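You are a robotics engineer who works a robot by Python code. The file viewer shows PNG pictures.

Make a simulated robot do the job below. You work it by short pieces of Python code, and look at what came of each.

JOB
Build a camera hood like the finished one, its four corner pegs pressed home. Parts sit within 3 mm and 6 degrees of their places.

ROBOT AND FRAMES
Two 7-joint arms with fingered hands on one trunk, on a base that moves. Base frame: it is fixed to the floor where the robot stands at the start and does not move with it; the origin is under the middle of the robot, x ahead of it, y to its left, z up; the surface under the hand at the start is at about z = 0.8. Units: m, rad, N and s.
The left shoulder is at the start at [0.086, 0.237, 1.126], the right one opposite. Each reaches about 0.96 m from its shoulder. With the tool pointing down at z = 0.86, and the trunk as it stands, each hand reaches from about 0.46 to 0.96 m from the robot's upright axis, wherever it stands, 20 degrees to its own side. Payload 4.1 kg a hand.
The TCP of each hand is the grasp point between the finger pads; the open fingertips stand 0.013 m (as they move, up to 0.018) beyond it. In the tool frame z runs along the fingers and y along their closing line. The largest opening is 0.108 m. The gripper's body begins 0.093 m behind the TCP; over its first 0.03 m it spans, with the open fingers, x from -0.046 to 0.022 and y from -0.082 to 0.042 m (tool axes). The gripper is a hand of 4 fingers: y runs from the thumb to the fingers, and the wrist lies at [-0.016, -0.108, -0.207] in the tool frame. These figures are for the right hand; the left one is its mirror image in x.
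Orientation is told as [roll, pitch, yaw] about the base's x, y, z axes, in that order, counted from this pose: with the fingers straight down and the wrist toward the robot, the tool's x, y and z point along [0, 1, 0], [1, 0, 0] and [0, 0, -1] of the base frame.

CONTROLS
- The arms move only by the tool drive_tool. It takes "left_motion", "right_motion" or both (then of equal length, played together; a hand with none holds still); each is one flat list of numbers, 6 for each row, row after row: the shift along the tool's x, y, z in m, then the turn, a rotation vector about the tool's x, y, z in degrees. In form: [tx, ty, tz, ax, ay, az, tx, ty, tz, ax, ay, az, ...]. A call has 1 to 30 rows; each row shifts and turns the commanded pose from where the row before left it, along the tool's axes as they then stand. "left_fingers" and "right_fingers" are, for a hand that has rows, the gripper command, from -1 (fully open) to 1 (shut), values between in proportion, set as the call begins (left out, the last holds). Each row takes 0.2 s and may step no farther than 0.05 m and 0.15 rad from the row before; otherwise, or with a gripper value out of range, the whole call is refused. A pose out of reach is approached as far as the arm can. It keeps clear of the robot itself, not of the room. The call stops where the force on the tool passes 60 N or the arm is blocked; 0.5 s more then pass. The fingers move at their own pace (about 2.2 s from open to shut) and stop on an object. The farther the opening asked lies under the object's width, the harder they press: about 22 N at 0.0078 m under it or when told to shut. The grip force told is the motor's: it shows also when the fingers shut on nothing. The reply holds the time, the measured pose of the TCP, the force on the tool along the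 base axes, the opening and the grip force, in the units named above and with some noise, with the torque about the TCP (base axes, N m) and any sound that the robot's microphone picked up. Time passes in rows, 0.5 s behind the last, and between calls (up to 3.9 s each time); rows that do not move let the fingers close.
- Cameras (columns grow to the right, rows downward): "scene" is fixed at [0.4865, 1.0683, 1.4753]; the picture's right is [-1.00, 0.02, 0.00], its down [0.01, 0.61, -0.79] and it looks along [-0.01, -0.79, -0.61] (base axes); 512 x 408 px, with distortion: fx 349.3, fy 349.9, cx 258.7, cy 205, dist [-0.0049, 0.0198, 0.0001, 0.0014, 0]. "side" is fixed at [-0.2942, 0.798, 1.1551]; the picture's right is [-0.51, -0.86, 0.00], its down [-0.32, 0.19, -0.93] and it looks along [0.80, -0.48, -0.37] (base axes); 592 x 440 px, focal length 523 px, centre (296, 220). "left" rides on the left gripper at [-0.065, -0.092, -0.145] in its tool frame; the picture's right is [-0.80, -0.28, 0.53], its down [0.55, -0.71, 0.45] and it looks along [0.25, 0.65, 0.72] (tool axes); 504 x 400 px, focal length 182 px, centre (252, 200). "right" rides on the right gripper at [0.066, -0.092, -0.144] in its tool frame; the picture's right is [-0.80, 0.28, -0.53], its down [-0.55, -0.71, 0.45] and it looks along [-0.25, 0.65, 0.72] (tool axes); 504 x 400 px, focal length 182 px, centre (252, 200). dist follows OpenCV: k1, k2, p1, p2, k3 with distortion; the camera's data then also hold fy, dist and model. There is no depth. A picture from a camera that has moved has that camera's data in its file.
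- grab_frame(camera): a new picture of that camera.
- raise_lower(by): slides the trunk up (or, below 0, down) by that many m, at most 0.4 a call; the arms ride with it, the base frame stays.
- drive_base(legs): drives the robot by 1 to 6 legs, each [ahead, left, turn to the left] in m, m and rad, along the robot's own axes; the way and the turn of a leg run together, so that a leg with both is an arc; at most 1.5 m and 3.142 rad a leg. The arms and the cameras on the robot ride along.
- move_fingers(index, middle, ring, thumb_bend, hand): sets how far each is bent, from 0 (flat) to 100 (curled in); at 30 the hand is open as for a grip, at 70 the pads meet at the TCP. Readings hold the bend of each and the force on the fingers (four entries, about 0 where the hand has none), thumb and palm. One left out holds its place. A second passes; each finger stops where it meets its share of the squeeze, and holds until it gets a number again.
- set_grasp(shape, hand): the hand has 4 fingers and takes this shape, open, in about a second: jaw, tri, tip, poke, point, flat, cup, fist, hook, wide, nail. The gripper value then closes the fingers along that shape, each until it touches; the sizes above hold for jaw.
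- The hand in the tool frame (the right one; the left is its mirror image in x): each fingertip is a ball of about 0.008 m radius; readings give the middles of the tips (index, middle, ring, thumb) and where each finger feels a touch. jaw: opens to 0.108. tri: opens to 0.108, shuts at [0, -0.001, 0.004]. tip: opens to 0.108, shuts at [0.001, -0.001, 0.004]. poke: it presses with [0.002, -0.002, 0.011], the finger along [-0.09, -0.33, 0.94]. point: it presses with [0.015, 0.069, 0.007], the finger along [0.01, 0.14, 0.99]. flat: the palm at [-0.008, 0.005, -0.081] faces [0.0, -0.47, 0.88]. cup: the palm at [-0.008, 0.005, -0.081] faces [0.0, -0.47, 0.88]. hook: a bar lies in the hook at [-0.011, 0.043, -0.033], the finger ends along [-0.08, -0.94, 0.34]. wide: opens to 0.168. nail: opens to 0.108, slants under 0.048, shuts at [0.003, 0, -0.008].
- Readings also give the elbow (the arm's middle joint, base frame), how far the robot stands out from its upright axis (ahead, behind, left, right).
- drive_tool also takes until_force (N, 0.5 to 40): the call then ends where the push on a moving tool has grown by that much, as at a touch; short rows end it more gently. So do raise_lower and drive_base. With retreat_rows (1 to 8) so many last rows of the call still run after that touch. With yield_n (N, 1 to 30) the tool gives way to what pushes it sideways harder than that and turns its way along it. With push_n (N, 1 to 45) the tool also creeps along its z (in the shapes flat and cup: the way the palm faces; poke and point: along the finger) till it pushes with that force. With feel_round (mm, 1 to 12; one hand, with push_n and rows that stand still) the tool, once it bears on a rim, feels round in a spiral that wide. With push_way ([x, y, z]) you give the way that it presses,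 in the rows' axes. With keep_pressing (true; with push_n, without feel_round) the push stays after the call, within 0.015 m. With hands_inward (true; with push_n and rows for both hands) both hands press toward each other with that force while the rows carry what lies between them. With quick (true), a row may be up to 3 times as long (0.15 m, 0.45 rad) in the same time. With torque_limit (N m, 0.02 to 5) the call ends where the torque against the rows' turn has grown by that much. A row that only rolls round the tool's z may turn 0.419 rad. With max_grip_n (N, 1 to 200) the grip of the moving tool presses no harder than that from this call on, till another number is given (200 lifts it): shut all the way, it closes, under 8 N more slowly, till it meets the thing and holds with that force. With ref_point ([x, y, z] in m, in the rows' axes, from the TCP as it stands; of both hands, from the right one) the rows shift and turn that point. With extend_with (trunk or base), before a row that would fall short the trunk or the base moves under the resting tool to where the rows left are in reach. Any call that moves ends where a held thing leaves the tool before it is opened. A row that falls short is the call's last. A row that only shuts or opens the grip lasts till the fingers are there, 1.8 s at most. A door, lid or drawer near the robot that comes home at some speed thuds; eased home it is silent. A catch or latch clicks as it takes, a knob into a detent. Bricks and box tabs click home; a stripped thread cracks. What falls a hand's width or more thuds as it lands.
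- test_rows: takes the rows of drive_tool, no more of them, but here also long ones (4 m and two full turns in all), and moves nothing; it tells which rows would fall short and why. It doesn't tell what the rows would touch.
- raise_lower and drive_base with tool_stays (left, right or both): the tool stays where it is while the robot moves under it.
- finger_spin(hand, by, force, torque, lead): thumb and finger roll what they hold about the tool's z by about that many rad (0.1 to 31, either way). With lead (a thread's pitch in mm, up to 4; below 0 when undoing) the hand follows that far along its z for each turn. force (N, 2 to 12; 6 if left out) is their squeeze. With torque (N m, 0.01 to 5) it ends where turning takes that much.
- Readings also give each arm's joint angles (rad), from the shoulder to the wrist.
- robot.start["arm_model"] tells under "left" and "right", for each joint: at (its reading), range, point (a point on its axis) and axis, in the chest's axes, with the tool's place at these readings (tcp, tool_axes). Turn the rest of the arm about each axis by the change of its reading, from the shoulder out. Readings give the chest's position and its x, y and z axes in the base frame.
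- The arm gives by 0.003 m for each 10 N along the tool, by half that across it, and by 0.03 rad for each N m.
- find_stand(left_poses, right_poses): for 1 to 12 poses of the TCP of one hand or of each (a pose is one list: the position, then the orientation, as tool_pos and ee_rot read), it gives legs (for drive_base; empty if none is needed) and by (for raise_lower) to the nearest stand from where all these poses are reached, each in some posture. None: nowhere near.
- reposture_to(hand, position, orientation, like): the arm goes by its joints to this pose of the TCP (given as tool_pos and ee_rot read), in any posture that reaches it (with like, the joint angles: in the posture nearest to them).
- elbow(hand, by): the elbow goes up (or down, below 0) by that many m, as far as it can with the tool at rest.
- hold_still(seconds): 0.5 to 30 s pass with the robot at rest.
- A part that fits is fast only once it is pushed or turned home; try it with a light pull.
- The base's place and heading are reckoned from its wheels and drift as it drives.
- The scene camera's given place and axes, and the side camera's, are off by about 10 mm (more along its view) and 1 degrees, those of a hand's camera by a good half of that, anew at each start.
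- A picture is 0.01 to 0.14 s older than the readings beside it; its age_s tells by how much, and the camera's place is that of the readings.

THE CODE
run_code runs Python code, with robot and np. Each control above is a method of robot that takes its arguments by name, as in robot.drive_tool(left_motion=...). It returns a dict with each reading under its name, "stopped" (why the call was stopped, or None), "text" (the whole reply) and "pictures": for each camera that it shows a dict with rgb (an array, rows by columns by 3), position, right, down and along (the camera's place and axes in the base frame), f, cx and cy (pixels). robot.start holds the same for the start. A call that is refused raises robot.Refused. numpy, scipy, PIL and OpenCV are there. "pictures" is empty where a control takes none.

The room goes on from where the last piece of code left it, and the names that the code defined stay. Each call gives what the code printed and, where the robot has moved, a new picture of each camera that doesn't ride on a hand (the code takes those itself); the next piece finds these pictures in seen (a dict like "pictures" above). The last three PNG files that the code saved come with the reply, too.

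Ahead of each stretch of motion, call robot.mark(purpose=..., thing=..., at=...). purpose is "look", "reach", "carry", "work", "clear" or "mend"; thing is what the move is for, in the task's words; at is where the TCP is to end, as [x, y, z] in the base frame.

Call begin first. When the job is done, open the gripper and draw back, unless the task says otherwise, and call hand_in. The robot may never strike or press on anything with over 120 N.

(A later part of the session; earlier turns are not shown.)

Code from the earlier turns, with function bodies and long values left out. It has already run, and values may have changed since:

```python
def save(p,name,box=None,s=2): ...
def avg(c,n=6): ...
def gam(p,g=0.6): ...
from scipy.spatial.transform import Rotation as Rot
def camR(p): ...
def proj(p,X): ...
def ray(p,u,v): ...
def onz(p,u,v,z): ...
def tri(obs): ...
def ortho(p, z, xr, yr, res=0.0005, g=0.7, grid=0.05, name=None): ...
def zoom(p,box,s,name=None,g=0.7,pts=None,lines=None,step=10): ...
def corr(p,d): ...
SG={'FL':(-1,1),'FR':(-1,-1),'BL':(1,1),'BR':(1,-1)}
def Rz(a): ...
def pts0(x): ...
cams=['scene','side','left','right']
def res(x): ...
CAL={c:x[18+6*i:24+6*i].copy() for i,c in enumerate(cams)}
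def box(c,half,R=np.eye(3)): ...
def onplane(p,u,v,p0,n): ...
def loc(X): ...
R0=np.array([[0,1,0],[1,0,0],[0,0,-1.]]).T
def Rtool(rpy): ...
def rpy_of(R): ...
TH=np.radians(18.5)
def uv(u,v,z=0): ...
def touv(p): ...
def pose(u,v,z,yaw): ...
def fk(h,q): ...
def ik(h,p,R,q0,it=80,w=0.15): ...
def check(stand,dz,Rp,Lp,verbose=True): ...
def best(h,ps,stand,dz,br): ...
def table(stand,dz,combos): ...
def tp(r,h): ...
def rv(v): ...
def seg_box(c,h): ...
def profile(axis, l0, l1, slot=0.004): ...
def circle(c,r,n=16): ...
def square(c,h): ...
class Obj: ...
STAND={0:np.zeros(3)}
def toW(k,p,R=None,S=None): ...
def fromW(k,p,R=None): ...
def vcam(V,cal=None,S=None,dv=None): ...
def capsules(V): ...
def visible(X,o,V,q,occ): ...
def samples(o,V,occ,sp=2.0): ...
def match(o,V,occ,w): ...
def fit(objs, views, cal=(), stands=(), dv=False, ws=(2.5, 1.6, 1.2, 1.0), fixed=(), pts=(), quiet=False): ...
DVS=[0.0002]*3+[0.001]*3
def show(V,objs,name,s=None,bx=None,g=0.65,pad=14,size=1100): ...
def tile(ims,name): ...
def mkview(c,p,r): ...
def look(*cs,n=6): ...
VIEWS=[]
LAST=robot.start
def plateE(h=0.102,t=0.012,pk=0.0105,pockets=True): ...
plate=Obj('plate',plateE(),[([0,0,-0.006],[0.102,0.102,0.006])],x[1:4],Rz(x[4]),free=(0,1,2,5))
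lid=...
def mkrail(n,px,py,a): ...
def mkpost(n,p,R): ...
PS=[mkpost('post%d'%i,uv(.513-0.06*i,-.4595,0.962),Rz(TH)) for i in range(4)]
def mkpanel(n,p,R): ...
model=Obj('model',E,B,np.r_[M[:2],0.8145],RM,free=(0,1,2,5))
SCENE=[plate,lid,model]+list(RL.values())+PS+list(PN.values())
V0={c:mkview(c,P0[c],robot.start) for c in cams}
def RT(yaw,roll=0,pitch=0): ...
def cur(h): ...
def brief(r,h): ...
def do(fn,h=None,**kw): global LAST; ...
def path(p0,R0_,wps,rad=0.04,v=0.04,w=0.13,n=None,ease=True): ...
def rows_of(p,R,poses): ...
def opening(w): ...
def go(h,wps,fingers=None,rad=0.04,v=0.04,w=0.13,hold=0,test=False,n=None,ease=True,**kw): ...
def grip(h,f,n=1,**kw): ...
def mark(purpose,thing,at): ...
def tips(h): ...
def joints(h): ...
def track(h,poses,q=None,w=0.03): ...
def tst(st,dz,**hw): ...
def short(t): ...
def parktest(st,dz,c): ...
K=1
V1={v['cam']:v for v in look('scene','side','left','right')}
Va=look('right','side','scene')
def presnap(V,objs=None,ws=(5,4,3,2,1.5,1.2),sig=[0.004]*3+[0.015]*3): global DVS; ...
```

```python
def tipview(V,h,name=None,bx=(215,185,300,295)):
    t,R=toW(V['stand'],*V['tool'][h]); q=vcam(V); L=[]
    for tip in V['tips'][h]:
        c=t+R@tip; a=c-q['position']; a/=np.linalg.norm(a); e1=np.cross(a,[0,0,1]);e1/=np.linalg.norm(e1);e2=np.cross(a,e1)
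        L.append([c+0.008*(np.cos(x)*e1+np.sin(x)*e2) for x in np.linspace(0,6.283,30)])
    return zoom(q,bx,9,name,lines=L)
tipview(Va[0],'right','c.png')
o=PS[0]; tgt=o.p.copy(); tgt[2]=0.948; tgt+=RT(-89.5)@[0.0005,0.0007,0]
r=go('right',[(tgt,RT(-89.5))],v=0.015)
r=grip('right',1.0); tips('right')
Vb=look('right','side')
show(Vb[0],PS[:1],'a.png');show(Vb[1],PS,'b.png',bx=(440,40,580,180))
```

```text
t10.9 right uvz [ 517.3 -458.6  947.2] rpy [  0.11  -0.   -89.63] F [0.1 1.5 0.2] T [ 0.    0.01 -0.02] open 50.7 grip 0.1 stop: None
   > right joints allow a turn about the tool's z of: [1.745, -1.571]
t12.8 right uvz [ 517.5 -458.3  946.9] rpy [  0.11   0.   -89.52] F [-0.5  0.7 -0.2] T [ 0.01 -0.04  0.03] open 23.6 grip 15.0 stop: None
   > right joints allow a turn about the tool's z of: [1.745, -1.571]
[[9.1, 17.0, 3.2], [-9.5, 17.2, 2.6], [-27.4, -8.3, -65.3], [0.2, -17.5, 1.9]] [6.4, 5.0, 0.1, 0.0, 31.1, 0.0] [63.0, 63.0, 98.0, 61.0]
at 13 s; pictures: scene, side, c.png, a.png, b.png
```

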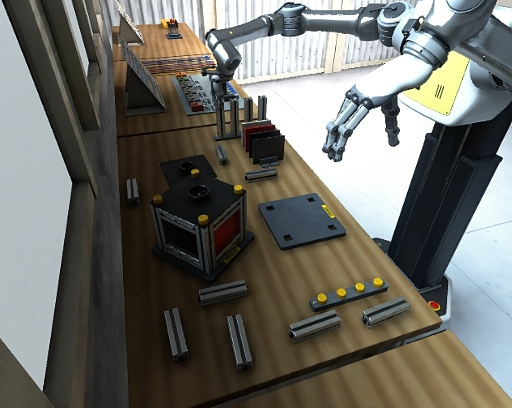

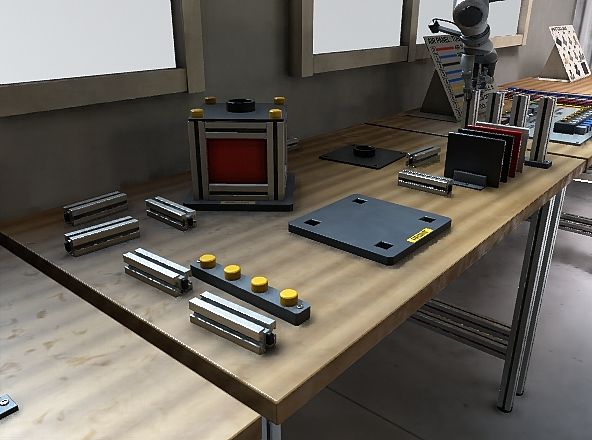

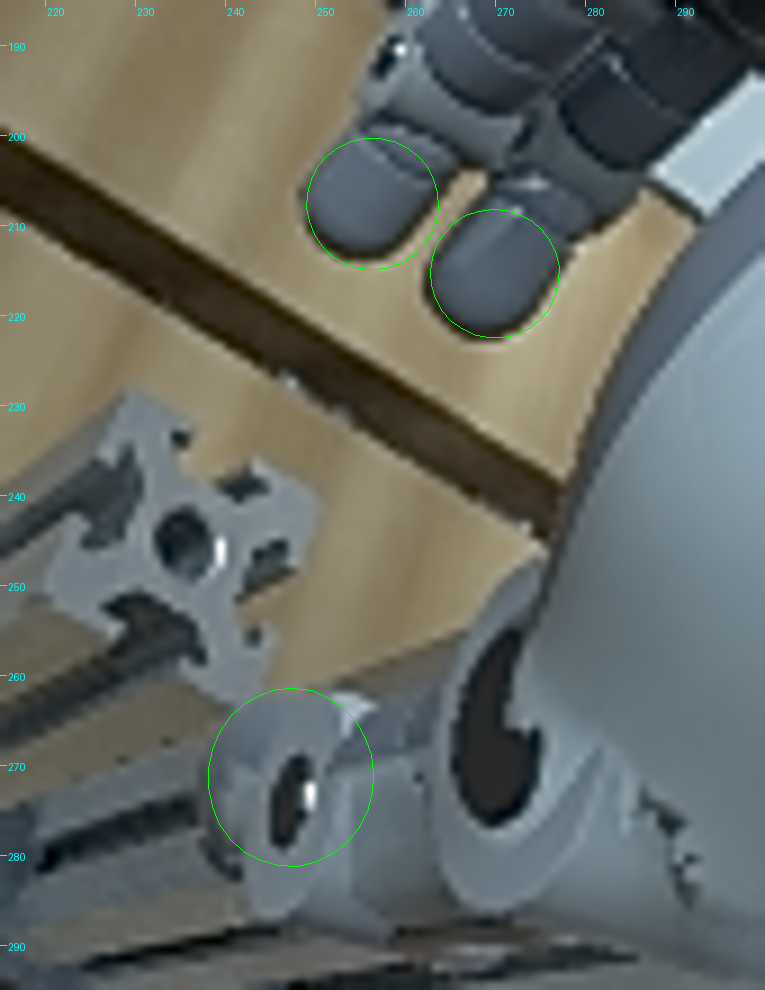

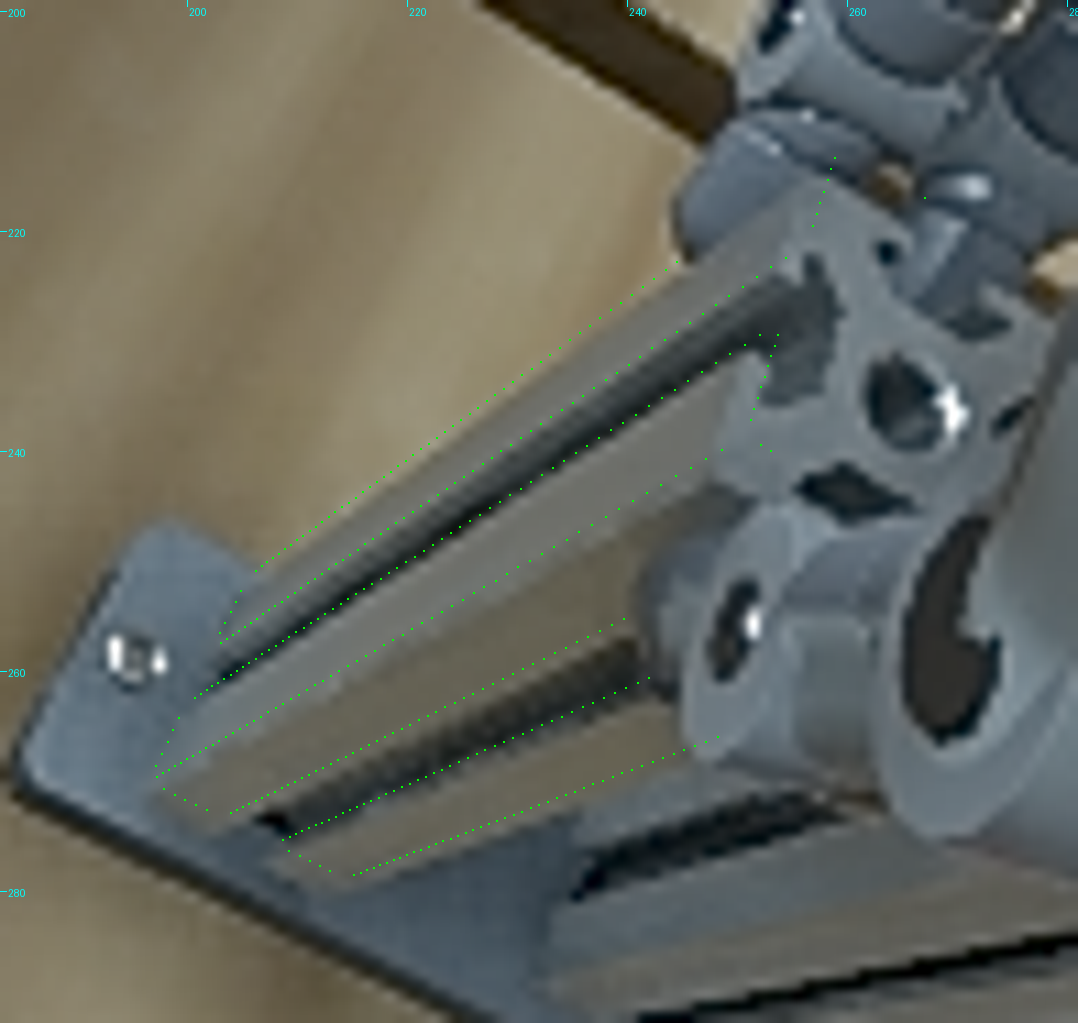

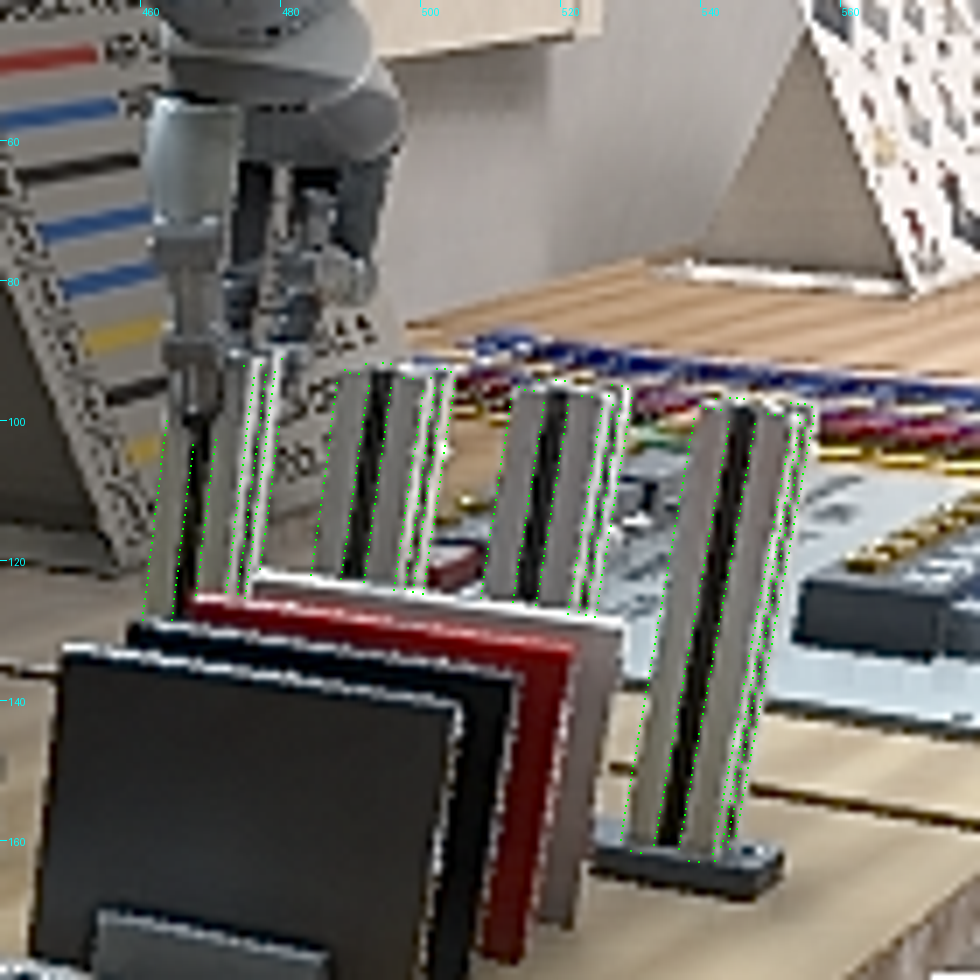

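```python
print(LAST['text'])
V=Vb[0]
t,R=V['tool']['right']; print('cam in tool',R.T@(V['p']['position']-t), (camR(V['p'])@R))
for W in [V0['right'],V1['right'],Va[0]]:
    t,R=W['tool']['right']; print('cam in tool',R.T@(W['p']['position']-t),(camR(W['p'])@R)[2])
presnap(V,[o for o in SCENE if o is not PS[0]],ws=(3,2,1.5,1.2))
show(V,SCENE,'a.png',s=4,bx=(0,180,380,400))
```

```text
t: 12.8
left_tool_pos: [0.3076, 0.5249, 1.1991]
left_ee_rot: [0.002, 0.003, 0.333]
left_wrist_force: [0.6, -1.1, 0.6]
left_mean force: [-0.06, -0.03, -0.1]
left_ft_torque: [0.0, -0.03, 0.01]
left_opening: 0.1078
left_finger_force: 0.0
left_shape: jaw
left_bend: [30.0, 30.0, 30.0, 30.0]
left_finger forces: [0.0, 0.0, 0.1, 0.0, 0.0, 0.1]
left_fingertips: [[-0.0084, 0.0604, 0.0043], [0.0093, 0.0618, 0.0042], [0.0286, 0.0625, 0.0006], [0.007, -0.0612, 0.002]]
left_joint angles: [0.853, 1.347, -0.361, 2.246, 1.246, -1.611, 0.974]
left_elbow: [-0.0767, 0.6409, 1.2465]
right_tool_pos: [0.6339, -0.275, 0.9469]
right_ee_rot: [0.002, 0.0, -1.242]
right_wrist_force: [-0.7, 0.5, -0.2]
right_mean force: [0.08, -0.12, -0.02]
right_ft_torque: [0.02, -0.04, 0.03]
right_opening: 0.0236
right_finger_force: 15.0
right_shape: tri
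right_bend: [63.0, 63.0, 98.0, 61.0]
right_finger forces: [6.4, 5.0, 0.1, 0.0, 31.1, 0.0]
right_fingertips: [[0.0091, 0.017, 0.0032], [-0.0095, 0.0172, 0.0026], [-0.0274, -0.0083, -0.0653], [0.0002, -0.0175, 0.0019]]
right_touch: [[0.0087, 0.012, 0.0033], [-0.0103, 0.012, 0.0029], -, [-0.0022, -0.0181, 0.0025]]
right_joint angles: [1.03, 1.225, -1.065, 1.391, -2.215, 1.695, -1.197]
right_elbow: [0.3467, -0.4036, 1.2304]
right joints allow a turn about the tool's z of: [1.745, -1.571]
trunk travel left (down, up): [-0.754, 0.186]
robot x, y, heading: [-0.1294, 0.0093, 0.334]
stands out: [0.71, 0.289, 0.659, 0.614]
chest position: [-0.1218, 0.01, 1.2487]
chest axes: [[0.9449, 0.3274, -0.0039], [-0.3274, 0.9449, 0.0002], [0.0038, 0.0011, 1.0]]
cam in tool [ 0.0679 -0.0916 -0.1448] [[-0.7979  0.2829 -0.5324]
 [-0.5486 -0.7068  0.4466]
 [-0.2499  0.6483  0.7191]]
cam in tool [ 0.0674 -0.0914 -0.1457] [-0.2493  0.6504  0.7176]
cam in tool [ 0.0679 -0.0896 -0.1461] [-0.2497  0.6481  0.7195]
cam in tool [ 0.0657 -0.0912 -0.1453] [-0.2494  0.6478  0.7199]
rms px 0.39 n 1158
dv [ 2.2795 -1.3446  0.8894 -0.2861  0.4093 -0.5423]
at 13 s; pictures: a.png
```

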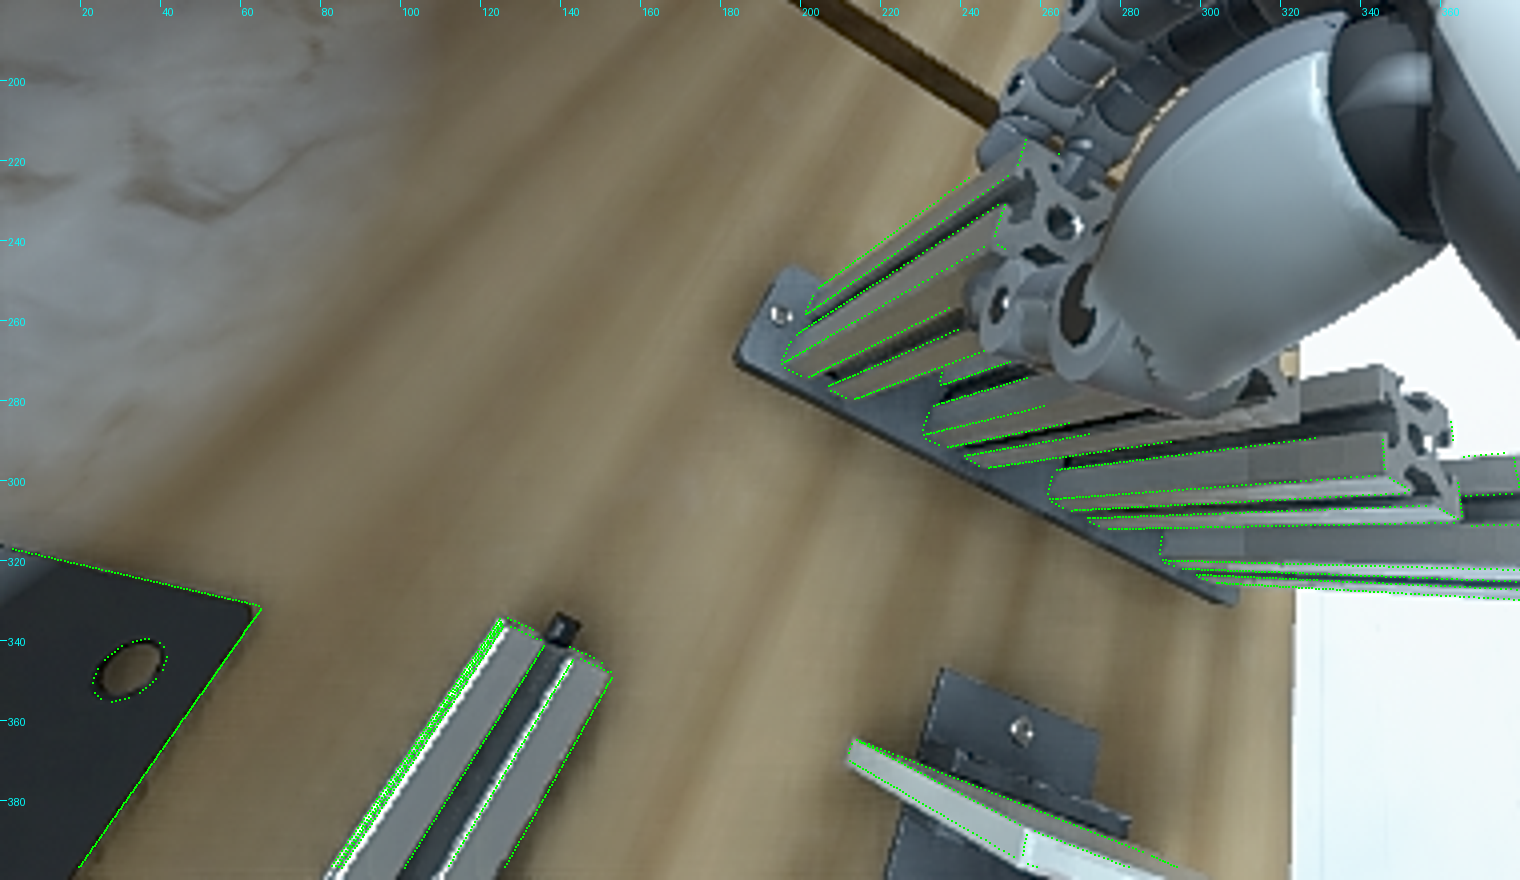

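```python
rows=[]
for i in range(4):
    r=do('hold_still',None,seconds=0.5); p=robot.grab_frame(camera='right')['pictures']['right']; pl=robot.grab_frame(camera='left')['pictures']['left']
    t,R=tp(r,'right'); tl,Rl=tp(r,'left')
    print(r['t'],r['right_tool_pos'],r['right_ee_rot'],p['position'],p['along'],'|',r['left_tool_pos'],r['left_ee_rot'],pl['position'],r['right_joint angles'],r['chest position'])
tips('right')
r=robot.test_rows(right_motion=[0,0,0,0,0,0]); print(r.keys())
```

```text
13.3 [0.6339, -0.2754, 0.947] [0.002, 0.0, -1.244] [ 0.6684 -0.1667  1.0917] [-0.0261 -0.6945 -0.719 ] | [0.3076, 0.5249, 1.1991] [0.002, 0.003, 0.333] [0.2405 0.4311 1.3444] [1.03, 1.225, -1.065, 1.391, -2.215, 1.696, -1.197] [-0.1217, 0.0099, 1.2487]
13.8 [0.634, -0.2752, 0.947] [0.002, 0.0, -1.244] [ 0.6684 -0.1666  1.0917] [-0.0259 -0.6946 -0.7189] | [0.3076, 0.5249, 1.1991] [0.002, 0.003, 0.333] [0.2405 0.4311 1.3444] [1.03, 1.225, -1.065, 1.391, -2.215, 1.696, -1.197] [-0.1217, 0.0099, 1.2487]
14.3 [0.634, -0.2751, 0.947] [0.002, 0.0, -1.244] [ 0.6684 -0.1665  1.0917] [-0.0258 -0.6946 -0.7189] | [0.3076, 0.5249, 1.1991] [0.002, 0.003, 0.333] [0.2405 0.4311 1.3444] [1.03, 1.225, -1.065, 1.391, -2.215, 1.696, -1.197] [-0.1217, 0.0099, 1.2487]
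14.8 [0.634, -0.2752, 0.947] [0.002, 0.0, -1.244] [ 0.6684 -0.1665  1.0917] [-0.0258 -0.6946 -0.7189] | [0.3076, 0.5249, 1.199] [0.002, 0.003, 0.333] [0.2405 0.4311 1.3444] [1.03, 1.225, -1.065, 1.391, -2.215, 1.696, -1.197] [-0.1218, 0.0099, 1.2487]
[[9.9, 16.6, 4.1], [-9.0, 17.1, 3.9], [-27.4, -4.5, -70.8], [0.2, -17.5, 1.9]] [7.1, 5.8, 0.1, 0.0, 31.8, 0.1] [63.0, 63.0, 100.0, 61.0]
dict_keys(['stopped', 'text', 'every row is in reach', 'right fingertips at the last pose, as now bent (base frame)', 'pictures'])
at 15 s; pictures: scene, side
```

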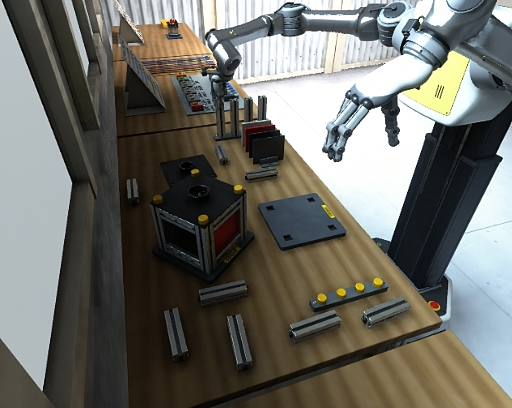

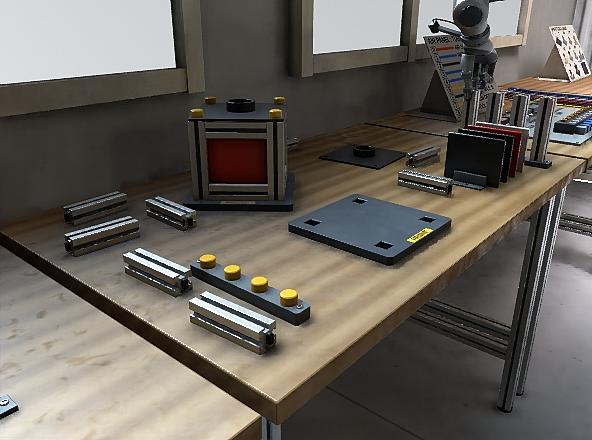

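```python
lib3=r'''
MOUNT={}
for h in('left','right'):
    Ws=[W for W in VIEWS if W['cam']==h]
    MOUNT[h]=(np.mean([W['tool'][h][1].T@(W['p']['position']-W['tool'][h][0]) for W in Ws],0),Rot.from_matrix([camR(W['p'])@W['tool'][h][1] for W in Ws]).mean().as_matrix())
class Shot:
    def __init__(s,r):
        s.r=r;s.stand=K;s.tool={h:tp(r,h) for h in('left','right')};s.dl={h:np.zeros(6) for h in('left','right')}
    def pose(s,h,dd=None,S=None):
        t,R=toW(s.stand,*s.tool[h],S); x=s.dl[h] if dd is None else s.dl[h]+dd; return t+x[:3],rv(x[3:])@R
def _world(s,V,dx=None,dd=None,S=None):
    p,R=s.p,s.R
    if dx is not None: p=p+dx[:3];R=rv(dx[3:])@R
    if s.hand: t,Rt=V['shot'].pose(s.hand,dd,S); return t+Rt@p,Rt@R
    return p,R
Obj.world=_world
def vcam(V,cal=None,S=None,dd=None):
    p=V['p']; h=V['cam']; c=CAL[h] if cal is None else cal
    if h in MOUNT:
        t,R=V['shot'].pose(h,dd,S); p=dict(p); p['position']=t+R@MOUNT[h][0]; p['right'],p['down'],p['along']=MOUNT[h][1]@R.T
    return corr(p,c)
DVS=[0.0012]*3+[0.0015]*3
def fit(objs,views,cal=(),stands=(),dv=False,ws=(2.5,1.6,1.2,1.0),fixed=(),pts=(),quiet=False,dvs=None):
    idx={};n=0;dvs=dvs or DVS
    for o in objs: idx[o]=n;n+=6
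    for c in cal: idx[c]=n;n+=6
    for k in stands: idx[('s',k)]=n;n+=3
    SH=[]
    if dv:
        for V in views:
            if V['cam'] in MOUNT and (V['shot'],V['cam']) not in idx: idx[(V['shot'],V['cam'])]=n;n+=6;SH.append((V['shot'],V['cam']))
    start={o:getattr(o,'prior',None) or (o.p.copy(),o.R.copy()) for o in objs}
    for w in ws:
        Ms=[]
        for V in views:
            V['caps']=capsules(V)
            for o in list(objs)+list(fixed):
                if o in V['objs']:
                    m=match(o,V,V['objs'],w)
                    if m is not None: Ms.append((V,o,m))
        Ms+=list(pts)
        for it in range(3):
            Hh=np.zeros((n,n));g=np.zeros(n);rs=[];e=1e-5;I6=np.eye(6)*e;cc={}
            for V,o,(XL,U,N,wt,ID) in Ms:
                c=V['cam'];sh=V['shot'];k=sh.stand
                if id(V) not in cc:
                    cc[id(V)]=(vcam(V),[vcam(V,cal=CAL[c]+I6[j]) for j in range(6)] if c in idx else None,
                      [vcam(V,S=STAND[k]+I6[j,:3]) for j in range(3)] if ('s',k) in idx else None,[vcam(V,dd=I6[j]) for j in range(6)] if (sh,c) in idx else None)
                q0,qc,qs,qd=cc[id(V)]
                def X_(**kw): p,R=o.world(V,**kw); return XL@R.T+p
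                f=lambda q,X:((proj(q,X)-U)*N).sum(1)
                X0=X_(); r=f(q0,X0); J=[];I=[]
                if o in idx:
                    for j in o.free: J.append(f(q0,X_(dx=I6[j])));I.append(idx[o]+j)
                if qc:
                    for j in range(6): J.append(f(qc[j],X0));I.append(idx[c]+j)
                if qs and (c in MOUNT)!=bool(o.hand):
                    for j in range(3): J.append(f(qs[j],X_(S=STAND[k]+I6[j,:3])));I.append(idx[('s',k)]+j)
                if o.hand!=c:
                    if qd:
                        for j in range(6): J.append(f(qd[j],X0));I.append(idx[(sh,c)]+j)
                    if (sh,o.hand) in idx:
                        for j in range(6): J.append(f(q0,X_(dd=I6[j])));I.append(idx[(sh,o.hand)]+j)
                rs.append(r)
                if not J: continue
                J=(np.array(J)-r).T/e; W=(wt*V.get('w',1)/0.4)**2/(1+(r/(0.35*w))**2)
                Hh[np.ix_(I,I)]+=J.T@(J*W[:,None]); g[I]+=J.T@(W*r)
            def prior(i,val,sig):
                I=np.arange(i,i+len(val)); Hh[I,I]+=1/np.array(sig)**2; g[I]+=np.array(val)/np.array(sig)**2
            for o in objs: prior(idx[o],np.r_[o.p-start[o][0],Rot.from_matrix(o.R@start[o][1].T).as_rotvec()],o.sig if len(o.sig)==6 else [o.sig[0]]*3+[o.sig[1]]*3)
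            for c in cal: k=1 if c in('scene','side') else 0.55; prior(idx[c],CAL[c],k*np.array([.006,.006,.01,.012,.012,.012]))
            for k in stands: prior(idx[('s',k)],STAND[k],[0.03,0.03,0.05])
            for sh,h in SH: prior(idx[(sh,h)],sh.dl[h],dvs)
            x=-np.linalg.solve(Hh,g)
            for o in objs: dx=x[idx[o]:idx[o]+6];o.p=o.p+dx[:3];o.R=rv(dx[3:])@o.R
            for c in cal: CAL[c]=CAL[c]+x[idx[c]:idx[c]+6]
            for k in stands: STAND[k]=STAND[k]+x[idx[('s',k)]:idx[('s',k)]+3]
            for sh,h in SH: sh.dl[h]=sh.dl[h]+x[idx[(sh,h)]:idx[(sh,h)]+6]
    sd=np.sqrt(np.diag(np.linalg.inv(Hh)))
    for o in objs: o.sd=sd[idx[o]:idx[o]+6]
    if not quiet:
        print('rms px %.2f n %d'%(np.sqrt(np.mean(np.concatenate(rs)**2)),len(np.concatenate(rs))))
        for o in objs:
            if o.hand: print(o.name,'in hand',np.round(o.p*1000,1),'sd',np.round(o.sd[o.free]*1000,2))
            else: pp(o.name,o.p,o.R,'sd',np.round(o.sd[o.free]*1000,2))
        for c in cal: print(c,np.round(CAL[c]*1000,1),'sd',np.round(sd[idx[c]:idx[c]+6]*1000,2))
        for k in stands: print('stand',k,np.round(STAND[k]*1000,1),'sd',np.round(sd[idx[('s',k)]:idx[('s',k)]+3]*1000,2))
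        for sh,h in SH[-12:]: print(' dl',sh.r['t'],h,np.round(touv(sh.dl[h][:3])*1000,1),np.round(touv(sh.dl[h][3:])*1000,1),'sd',np.round(sd[idx[(sh,h)]:idx[(sh,h)]+6]*1000,1))
    return Ms
def pp(n,p,R,*a): print(n.ljust(7),'uvz',np.round(touv(p)*1000,1),'rpy',np.round(np.degrees(Rot.from_matrix(Rz(-TH)@R).as_euler('xyz')),2),*a)
def presnap(V,objs=None,ws=(4,3,2,1.5,1.2),dvs=[0.003]*3+[0.005]*3,quiet=False):
    fit([],[V],dv=True,fixed=[o for o in (objs or V['objs']) if not o.hand],ws=ws,dvs=dvs,quiet=quiet)
SHOT=None
def look(*cs,n=6):
    global SHOT
    if SHOT is None or SHOT.r is not LAST: SHOT=Shot(LAST)
    o=[mkview(c,avg(c,n),LAST) for c in cs]
    for V in o: V['shot']=SHOT
    return o
'''
exec(lib3)
groups=[list(V0.values()),list(V1.values()),Va,Vb]
for G,t in zip(groups,[0,4.1,9.4,12.8]):
    sh=Shot(robot.start); sh.r=dict(t=t); sh.stand=G[0]['stand']; sh.tool=G[0]['tool']
    for V in G: V['shot']=sh
for V in VIEWS:
    if V['cam'] in MOUNT: presnap(V,quiet=True)
Ms=fit(SCENE,VIEWS,cal=cams,stands=[1],dv=True,ws=(1.6,1.2,1.0))
for V in VIEWS:
    h=V['cam']
    if h in MOUNT:
        t,R=V['tool'][h]; print(V['shot'].r['t'],h,'reported cam - tool-derived',np.round(touv(V['p']['position']-t-R@MOUNT[h][0])*1000,1),np.round(touv(Rot.from_matrix(camR(V['p']).T@MOUNT[h][1]@R.T).as_rotvec())*1000,1))
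```

```text
rms px 0.39 n 29965
plate   uvz [418.9 140.1 815.7] rpy [0.   0.   0.29] sd [1.38 1.13 1.69 2.35]
lid     uvz [ 693.7 -250.1  805. ] rpy [0.   0.   5.45] sd [1.15 1.26 1.71 2.68]
model   uvz [713.2 154.8 816.4] rpy [  0.    0.  -50.3] sd [1.52 1.17 1.7  2.29]
R1      uvz [826.8 413.5 815.2] rpy [ 0.    0.   92.44] sd [2.   1.21 1.71 3.19]
R2      uvz [704.7 471.4 815.3] rpy [ 0.    0.   85.76] sd [2.03 1.14 1.7  3.08]
R3      uvz [706.3 340.7 814.6] rpy [ 0.    0.   -1.63] sd [1.81 1.15 1.7  3.31]
R4      uvz [538.9 487.7 814.7] rpy [0.   0.   2.73] sd [1.97 1.14 1.71 2.9 ]
R5      uvz [370.7 504.4 814.3] rpy [0.   0.   4.18] sd [1.91 1.26 1.71 2.73]
R6      uvz [ 453.6 -116.3  814.3] rpy [ 0.    0.   -0.09] sd [1.17 1.1  1.7  3.68]
R7      uvz [ 554.9 -300.9  814.9] rpy [ 0.    0.   86.94] sd [1.12 1.15 1.71 3.19]
R8      uvz [ 888.5 -149.1  814.6] rpy [ 0.    0.   90.16] sd [1.27 1.48 1.72 4.71]
post0   uvz [ 516.  -459.1  959.5] rpy [0.   0.   0.83] sd [1.19 1.17 1.73 6.74]
post1   uvz [ 455.8 -459.6  960.3] rpy [0.   0.   0.55] sd [1.2  1.13 1.72 6.84]
post2   uvz [ 395.6 -459.9  960.6] rpy [0.   0.   0.62] sd [1.21 1.11 1.72 5.51]
post3   uvz [ 336.  -460.   960.9] rpy [0.   0.   2.01] sd [1.23 1.11 1.72 6.54]
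k1      uvz [ 394.1 -212.3  903.4] rpy [0.   0.   0.15] sd [1.12 1.09 1.7  4.32]
k2      uvz [ 394.  -259.6  904. ] rpy [0.   0.   0.12] sd [1.13 1.1  1.71 5.48]
red     uvz [ 394.3 -307.7  904. ] rpy [0.   0.   0.12] sd [1.14 1.11 1.71 5.99]
white   uvz [ 394.6 -356.6  903.3] rpy [0.   0.   0.27] sd [1.15 1.1  1.71 2.82]
scene [ 1.4 -5.3 -9.3 -0.8  5.9 17.8] sd [2.83 1.62 1.44 0.63 1.79 1.44]
side [0.6 2.5 3.4 2.5 4.5 4. ] sd [2.65 1.67 1.56 0.5  2.04 0.92]
left [-4.3 -3.7  0.6 -1.1  7.4  3.1] sd [1.42 1.5  1.75 1.77 1.63 1.89]
right [-3.3  2.5  3.4 -3.6 -0.9 -9.6] sd [1.22 1.12 1.51 1.45 1.39 1.8 ]
stand 1 [0.7 2.9 3.4] sd [1.09 1.1  1.34]
 dl 0 left [0.4 0.9 1.1] [ 0.3 -0.8 -0.2] sd [1.  1.  0.9 1.2 1.3 1.3]
 dl 0 right [-0.3 -0.5 -0.7] [-0.7 -1.4 -0.2] sd [1.  1.  0.6 1.1 1.  1.2]
 dl 4.1 left [ 0.5 -0.7 -0.6] [-0.5  0.5  0.5] sd [1.  1.  0.9 1.2 1.2 1.3]
 dl 4.1 right [-0.3  0.8 -0.3] [-0.1  1.6 -0.1] sd [1.  1.  0.6 1.  1.  1. ]
 dl 9.4 right [-0.7  1.   0.5] [ 0.2 -0.6  0.4] sd [0.8 0.8 0.6 1.1 1.1 0.9]
 dl 12.8 right [ 0.5 -1.1  0. ] [-0.6  0.  -0.3] sd [0.8 0.8 0.6 1.1 1.1 1. ]
0 left reported cam - tool-derived [1.  0.8 0.6] [ 0.1 -0.4  0.8]
0 right reported cam - tool-derived [-0.4  0.3  0.3] [-0.5 -2.4 -0. ]
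4.1 left reported cam - tool-derived [-0.7 -1.1 -0.6] [-0.2  0.4 -0.8]
4.1 right reported cam - tool-derived [1.4 0.7 0.6] [-1.1  1.2  1.1]
9.4 right reported cam - tool-derived [-1.5  0.3 -0.2] [ 1.1 -0.7 -0.5]
12.8 right reported cam - tool-derived [ 0.7  0.7 -0.7] [ 0.2 -0.1 -0.6]
at 15 s; pictures: none, as the robot has not moved
```

```python
import copy
def attach(o,h,shot,new=True):
    # the thing leaves the scene; a copy rides with the hand
    t,R=shot.pose(h); n=copy.copy(o); n.p=R.T@(o.p-t); n.R=R.T@o.R; n.hand=h; n.free=[0,1,2,3,4,5]; n.sig=(0.002,0.03); n.prior=None
    SCENE.remove(o); SCENE.append(n); return n
def pock(n): a,b=SG[n]; return plate.p+plate.R@[a*.07,b*.07,0]
HP=attach(PS[0],'right',Vb[0]['shot']); print(HP.p)
p,R=cur('right'); t=pock('BL'); Rt=plate.R@R0
hover=t+[0,0,0.15+0.024]-Rt@HP.p
mark('carry','corner post',hover-[0,0,0.024])
r=go('right',[(p+[0,0,0.03],R)],v=0.012)
tips('right')
p,R=cur('right')
r=go('right',[(np.r_[p[:2],1.03],R),(np.r_[hover[:2],1.03],Rt),(hover,None)],rad=0.045,v=0.045)
tips('right');joints('right')
Vc=look('right','side','scene')
presnap(Vc[0])
show(Vc[0],SCENE,'a.png',s=3,bx=(0,0,504,400));show(Vc[1],[HP,plate],'b.png');show(Vc[0],[HP],'c.png',pad=30)
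```

```text
[-0.002  -0.001  -0.0126]
t16.4 right uvz [ 517.2 -460.1  977.2] rpy [  0.11   0.   -89.58] F [ 0.5 -0.8 -2. ] T [0.02 0.03 0.  ] open 20.2 grip 22.9 stop: None
   > right joints allow a turn about the tool's z of: [1.92, -1.571]
[[9.8, 15.3, 4.1], [-9.7, 16.2, 3.9], [-27.4, -4.5, -70.8], [0.2, -17.5, 1.9]] [9.5, 8.1, 0.0, 0.0, 37.3, 0.0] [64.0, 64.0, 100.0, 61.0]
t21.4 right uvz [488.4 214.3 977.3] rpy [-0.29  0.23  0.2 ] F [-0.2 -0.5 -1.1] T [0.02 0.02 0.02] open 20.0 grip 21.9 stop: None
   > right joints allow a turn about the tool's z of: [1.571, -1.047]
[[9.8, 15.3, 4.1], [-9.7, 16.2, 3.9], [-27.4, -4.5, -70.8], [0.2, -17.5, 1.9]] [9.5, 8.1, 0.0, 0.0, 39.9, 0.1] [64.0, 64.0, 100.0, 62.0]
right q [ 1.539  0.253 -1.325  1.407 -2.251  1.456 -1.628] marg [1.43 0.65 1.24 1.11 0.61 0.55 1.37] elbow [ 0.355 -0.136  1.247] chest [-0.1232, 0.0135, 1.2444] [-0.1294, 0.0093, 0.334]
rms px 0.34 n 1836
 dl 21.4 right [-1.4  0.1 -0.7] [ 1.1 -1.9 -0.1] sd [0.2 0.1 0.1 0.4 0.7 0.3]
at 21 s; pictures: scene, side, a.png, b.png, c.png
```

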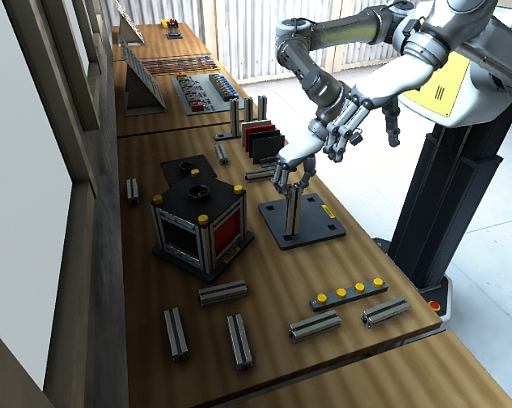

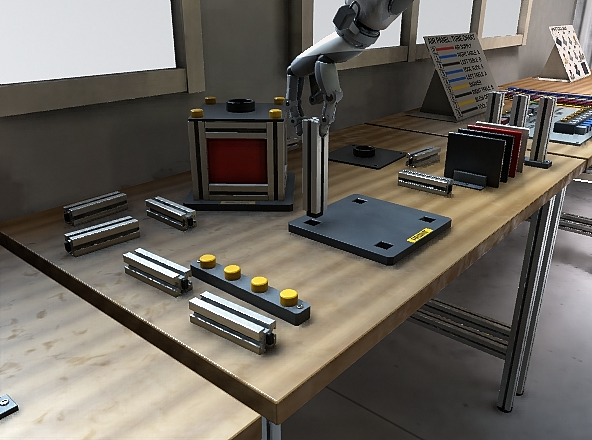

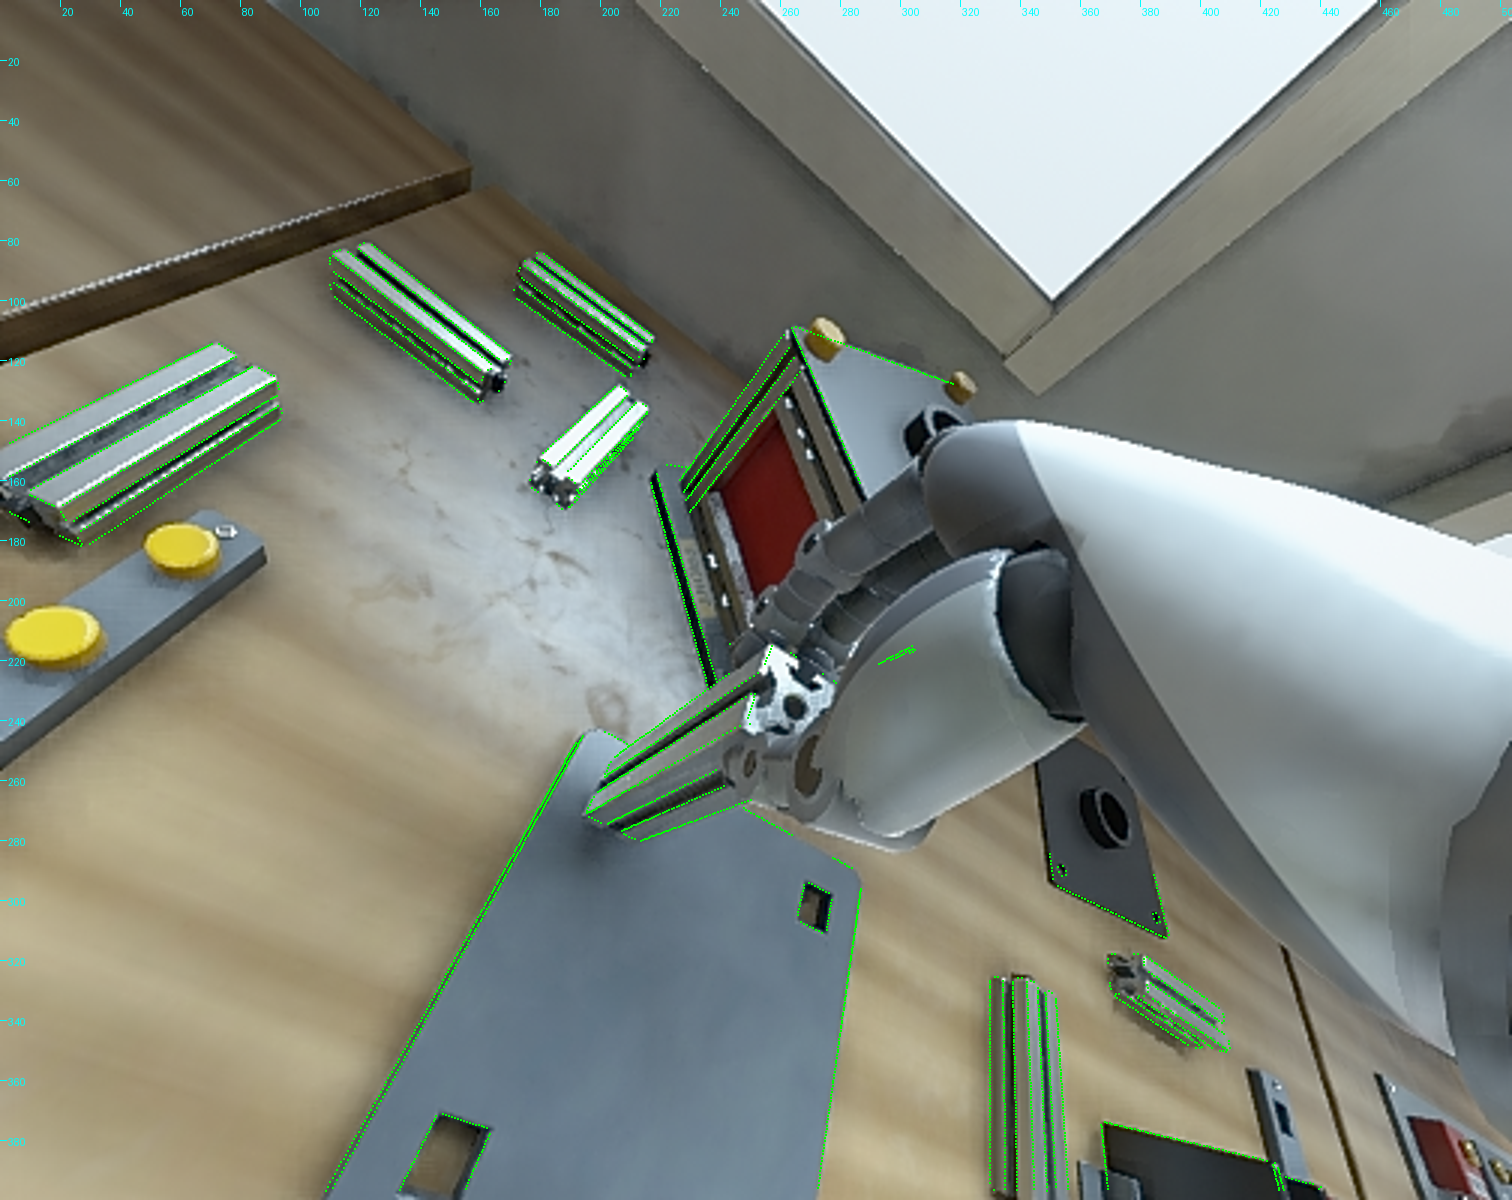

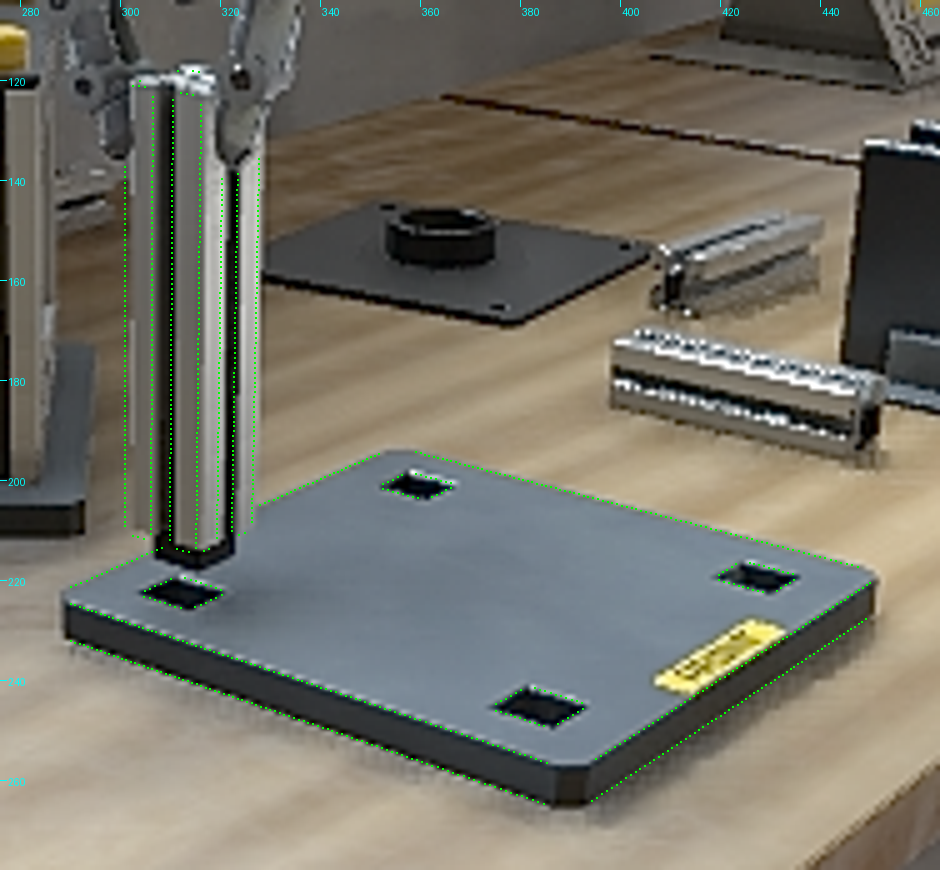

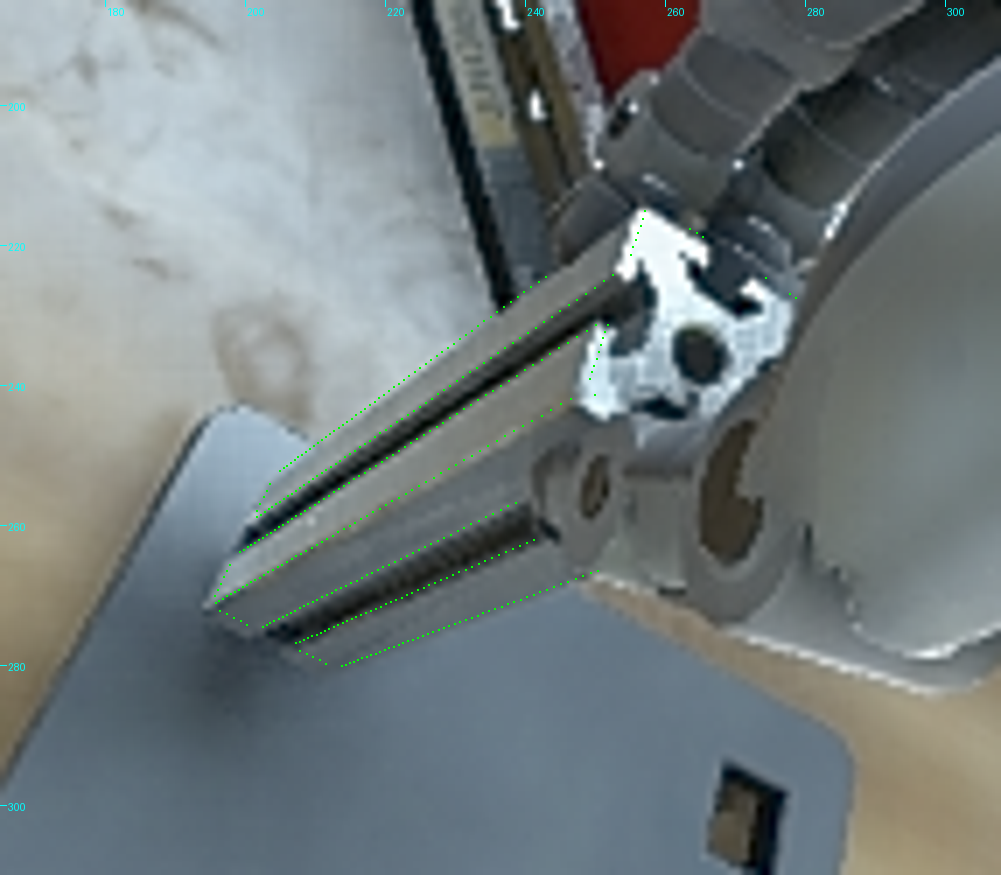

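```python
def report(o,V,loc,target,name=''):
    p,R=o.world(V); q=p+R@np.array(loc); print(name,'off uvz',np.round(touv(q-target)*1000,2),'rpy',np.round(np.degrees(Rot.from_matrix(Rz(-TH)@R).as_euler('xyz')),2))
Ms=fit([HP],Vc,dv=True,fixed=[o for o in SCENE if not o.hand],ws=(2.5,1.6,1.2,1.0))
report(HP,Vc[0],[0,0,-0.15],pock('BL'))
STATIC=lambda:[o for o in dict.fromkeys(sum([V['objs'] for V in VIEWS],[])) if not o.hand]
Ms=fit(STATIC()+[HP],VIEWS,cal=cams,stands=[1],dv=True,ws=(1.2,1.0))
report(HP,Vc[0],[0,0,-0.15],pock('BL'))
show(Vc[1],[HP,plate],'a.png',bx=(285,170,345,240),s=12);show(Vc[2],[HP,plate],'b.png',bx=(265,170,325,255),s=12);show(Vc[0],[HP],'c.png',pad=30)
```

```text
rms px 0.35 n 8075
post0 in hand [  0.1  -4.3 -14.9] sd [0.19 0.26 0.27 2.47 1.99 8.23]
 dl 21.4 right [-1.4  0.1 -0.6] [ 1.2 -1.4 -0.2] sd [0.1 0.1 0.1 0.3 0.6 0.3]
 off uvz [-6.37  2.45 25.89] rpy [ 0.17  0.64 89.98]
rms px 0.38 n 38006
plate   uvz [419.3 139.9 815.5] rpy [0.   0.   0.25] sd [1.29 1.08 1.33 2.11]
lid     uvz [ 693.8 -250.6  804.6] rpy [0.   0.   5.36] sd [1.1  1.2  1.34 2.45]
model   uvz [713.6 154.5 816.2] rpy [  0.     0.   -50.35] sd [1.42 1.12 1.33 2.07]
R1      uvz [827.4 413.2 815. ] rpy [ 0.    0.   92.41] sd [1.84 1.16 1.34 2.82]
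R2      uvz [705.3 471.1 815.1] rpy [ 0.    0.   85.74] sd [1.86 1.09 1.34 2.72]
R3      uvz [706.8 340.5 814.5] rpy [ 0.    0.   -1.62] sd [1.67 1.1  1.34 2.89]
R4      uvz [539.3 487.6 814.6] rpy [0.   0.   2.69] sd [1.81 1.09 1.34 2.47]
R5      uvz [371.3 504.3 814.2] rpy [0.   0.   4.14] sd [1.75 1.19 1.35 2.45]
R6      uvz [ 453.9 -116.7  814.1] rpy [ 0.    0.   -0.09] sd [1.11 1.05 1.33 3.38]
R7      uvz [ 555.  -301.3  814.6] rpy [ 0.    0.   86.98] sd [1.08 1.11 1.34 2.86]
R8      uvz [ 888.9 -149.8  814.3] rpy [ 0.    0.   90.03] sd [1.2  1.4  1.35 4.24]
post0   uvz [ 516.  -459.3  959.9] rpy [0.   0.   0.79] sd [1.13 1.12 1.36 6.61]
post1   uvz [ 455.8 -459.9  960.2] rpy [0.   0.   0.47] sd [1.14 1.09 1.35 6.46]
post2   uvz [ 395.6 -460.1  960.4] rpy [0.   0.   0.52] sd [1.15 1.07 1.34 5.25]
post3   uvz [ 335.7 -460.2  960.5] rpy [0.   0.   1.12] sd [1.17 1.06 1.34 6.22]
k1      uvz [ 394.2 -212.6  903.2] rpy [ 0.    0.   -0.07] sd [1.08 1.05 1.33 3.96]
k2      uvz [ 394.1 -259.8  903.7] rpy [0.   0.   0.07] sd [1.08 1.05 1.34 5.07]
red     uvz [ 394.4 -307.9  903.7] rpy [0.   0.   0.06] sd [1.09 1.06 1.34 5.67]
white   uvz [ 394.7 -356.8  903. ] rpy [0.   0.   0.24] sd [1.1  1.05 1.34 2.61]
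post0 in hand [  0.1  -4.4 -14.7] sd [0.84 0.82 1.33 2.5  2.17 8.4 ]
scene [ 0.5 -5.3 -9.3 -0.8  5.5 17.5] sd [2.58 1.35 1.24 0.54 1.61 1.29]
side [-0.1  2.4  3.8  2.7  3.9  3.8] sd [2.41 1.36 1.4  0.43 1.84 0.82]
left [-4.2 -4.1  1.1 -1.2  7.6  2.5] sd [1.29 1.39 1.5  1.66 1.56 1.74]
right [ -3.4   2.6   3.7  -3.4  -1.3 -10.8] sd [0.98 0.89 1.17 1.28 1.21 1.57]
stand 1 [0.4 2.6 3.9] sd [1.04 1.04 1.29]
 dl 0 left [0.2 0.9 1. ] [ 0.2 -0.6 -0.3] sd [1.  1.  0.9 1.2 1.2 1.2]
 dl 0 right [-0.3 -0.8 -0.7] [-1.  -1.2 -0. ] sd [1.  0.9 0.6 1.  1.  1.2]
 dl 4.1 left [ 0.7 -0.7 -0.5] [-0.3  0.5  0.5] sd [1.  1.  0.9 1.2 1.2 1.2]
 dl 4.1 right [ 0.1  0.8 -0.2] [-0.3  1.8  0. ] sd [0.8 0.8 0.6 0.9 1.  0.8]
 dl 9.4 right [-0.7  0.9  0.6] [ 0.5 -0.5  0.3] sd [0.8 0.8 0.6 1.1 1.1 0.9]
 dl 12.8 right [ 0.6 -1.2  0.1] [-0.3  0.5 -0.6] sd [0.8 0.8 0.6 1.1 1.1 0.9]
 dl 21.4 right [-0.7  0.2 -0.4] [ 1.  -0.9  0. ] sd [0.8 0.8 0.6 0.8 1.  0.9]
 off uvz [-6.38  2.52 26.06] rpy [ 0.1   0.66 89.82]
at 21 s; pictures: a.png, b.png, c.png
```

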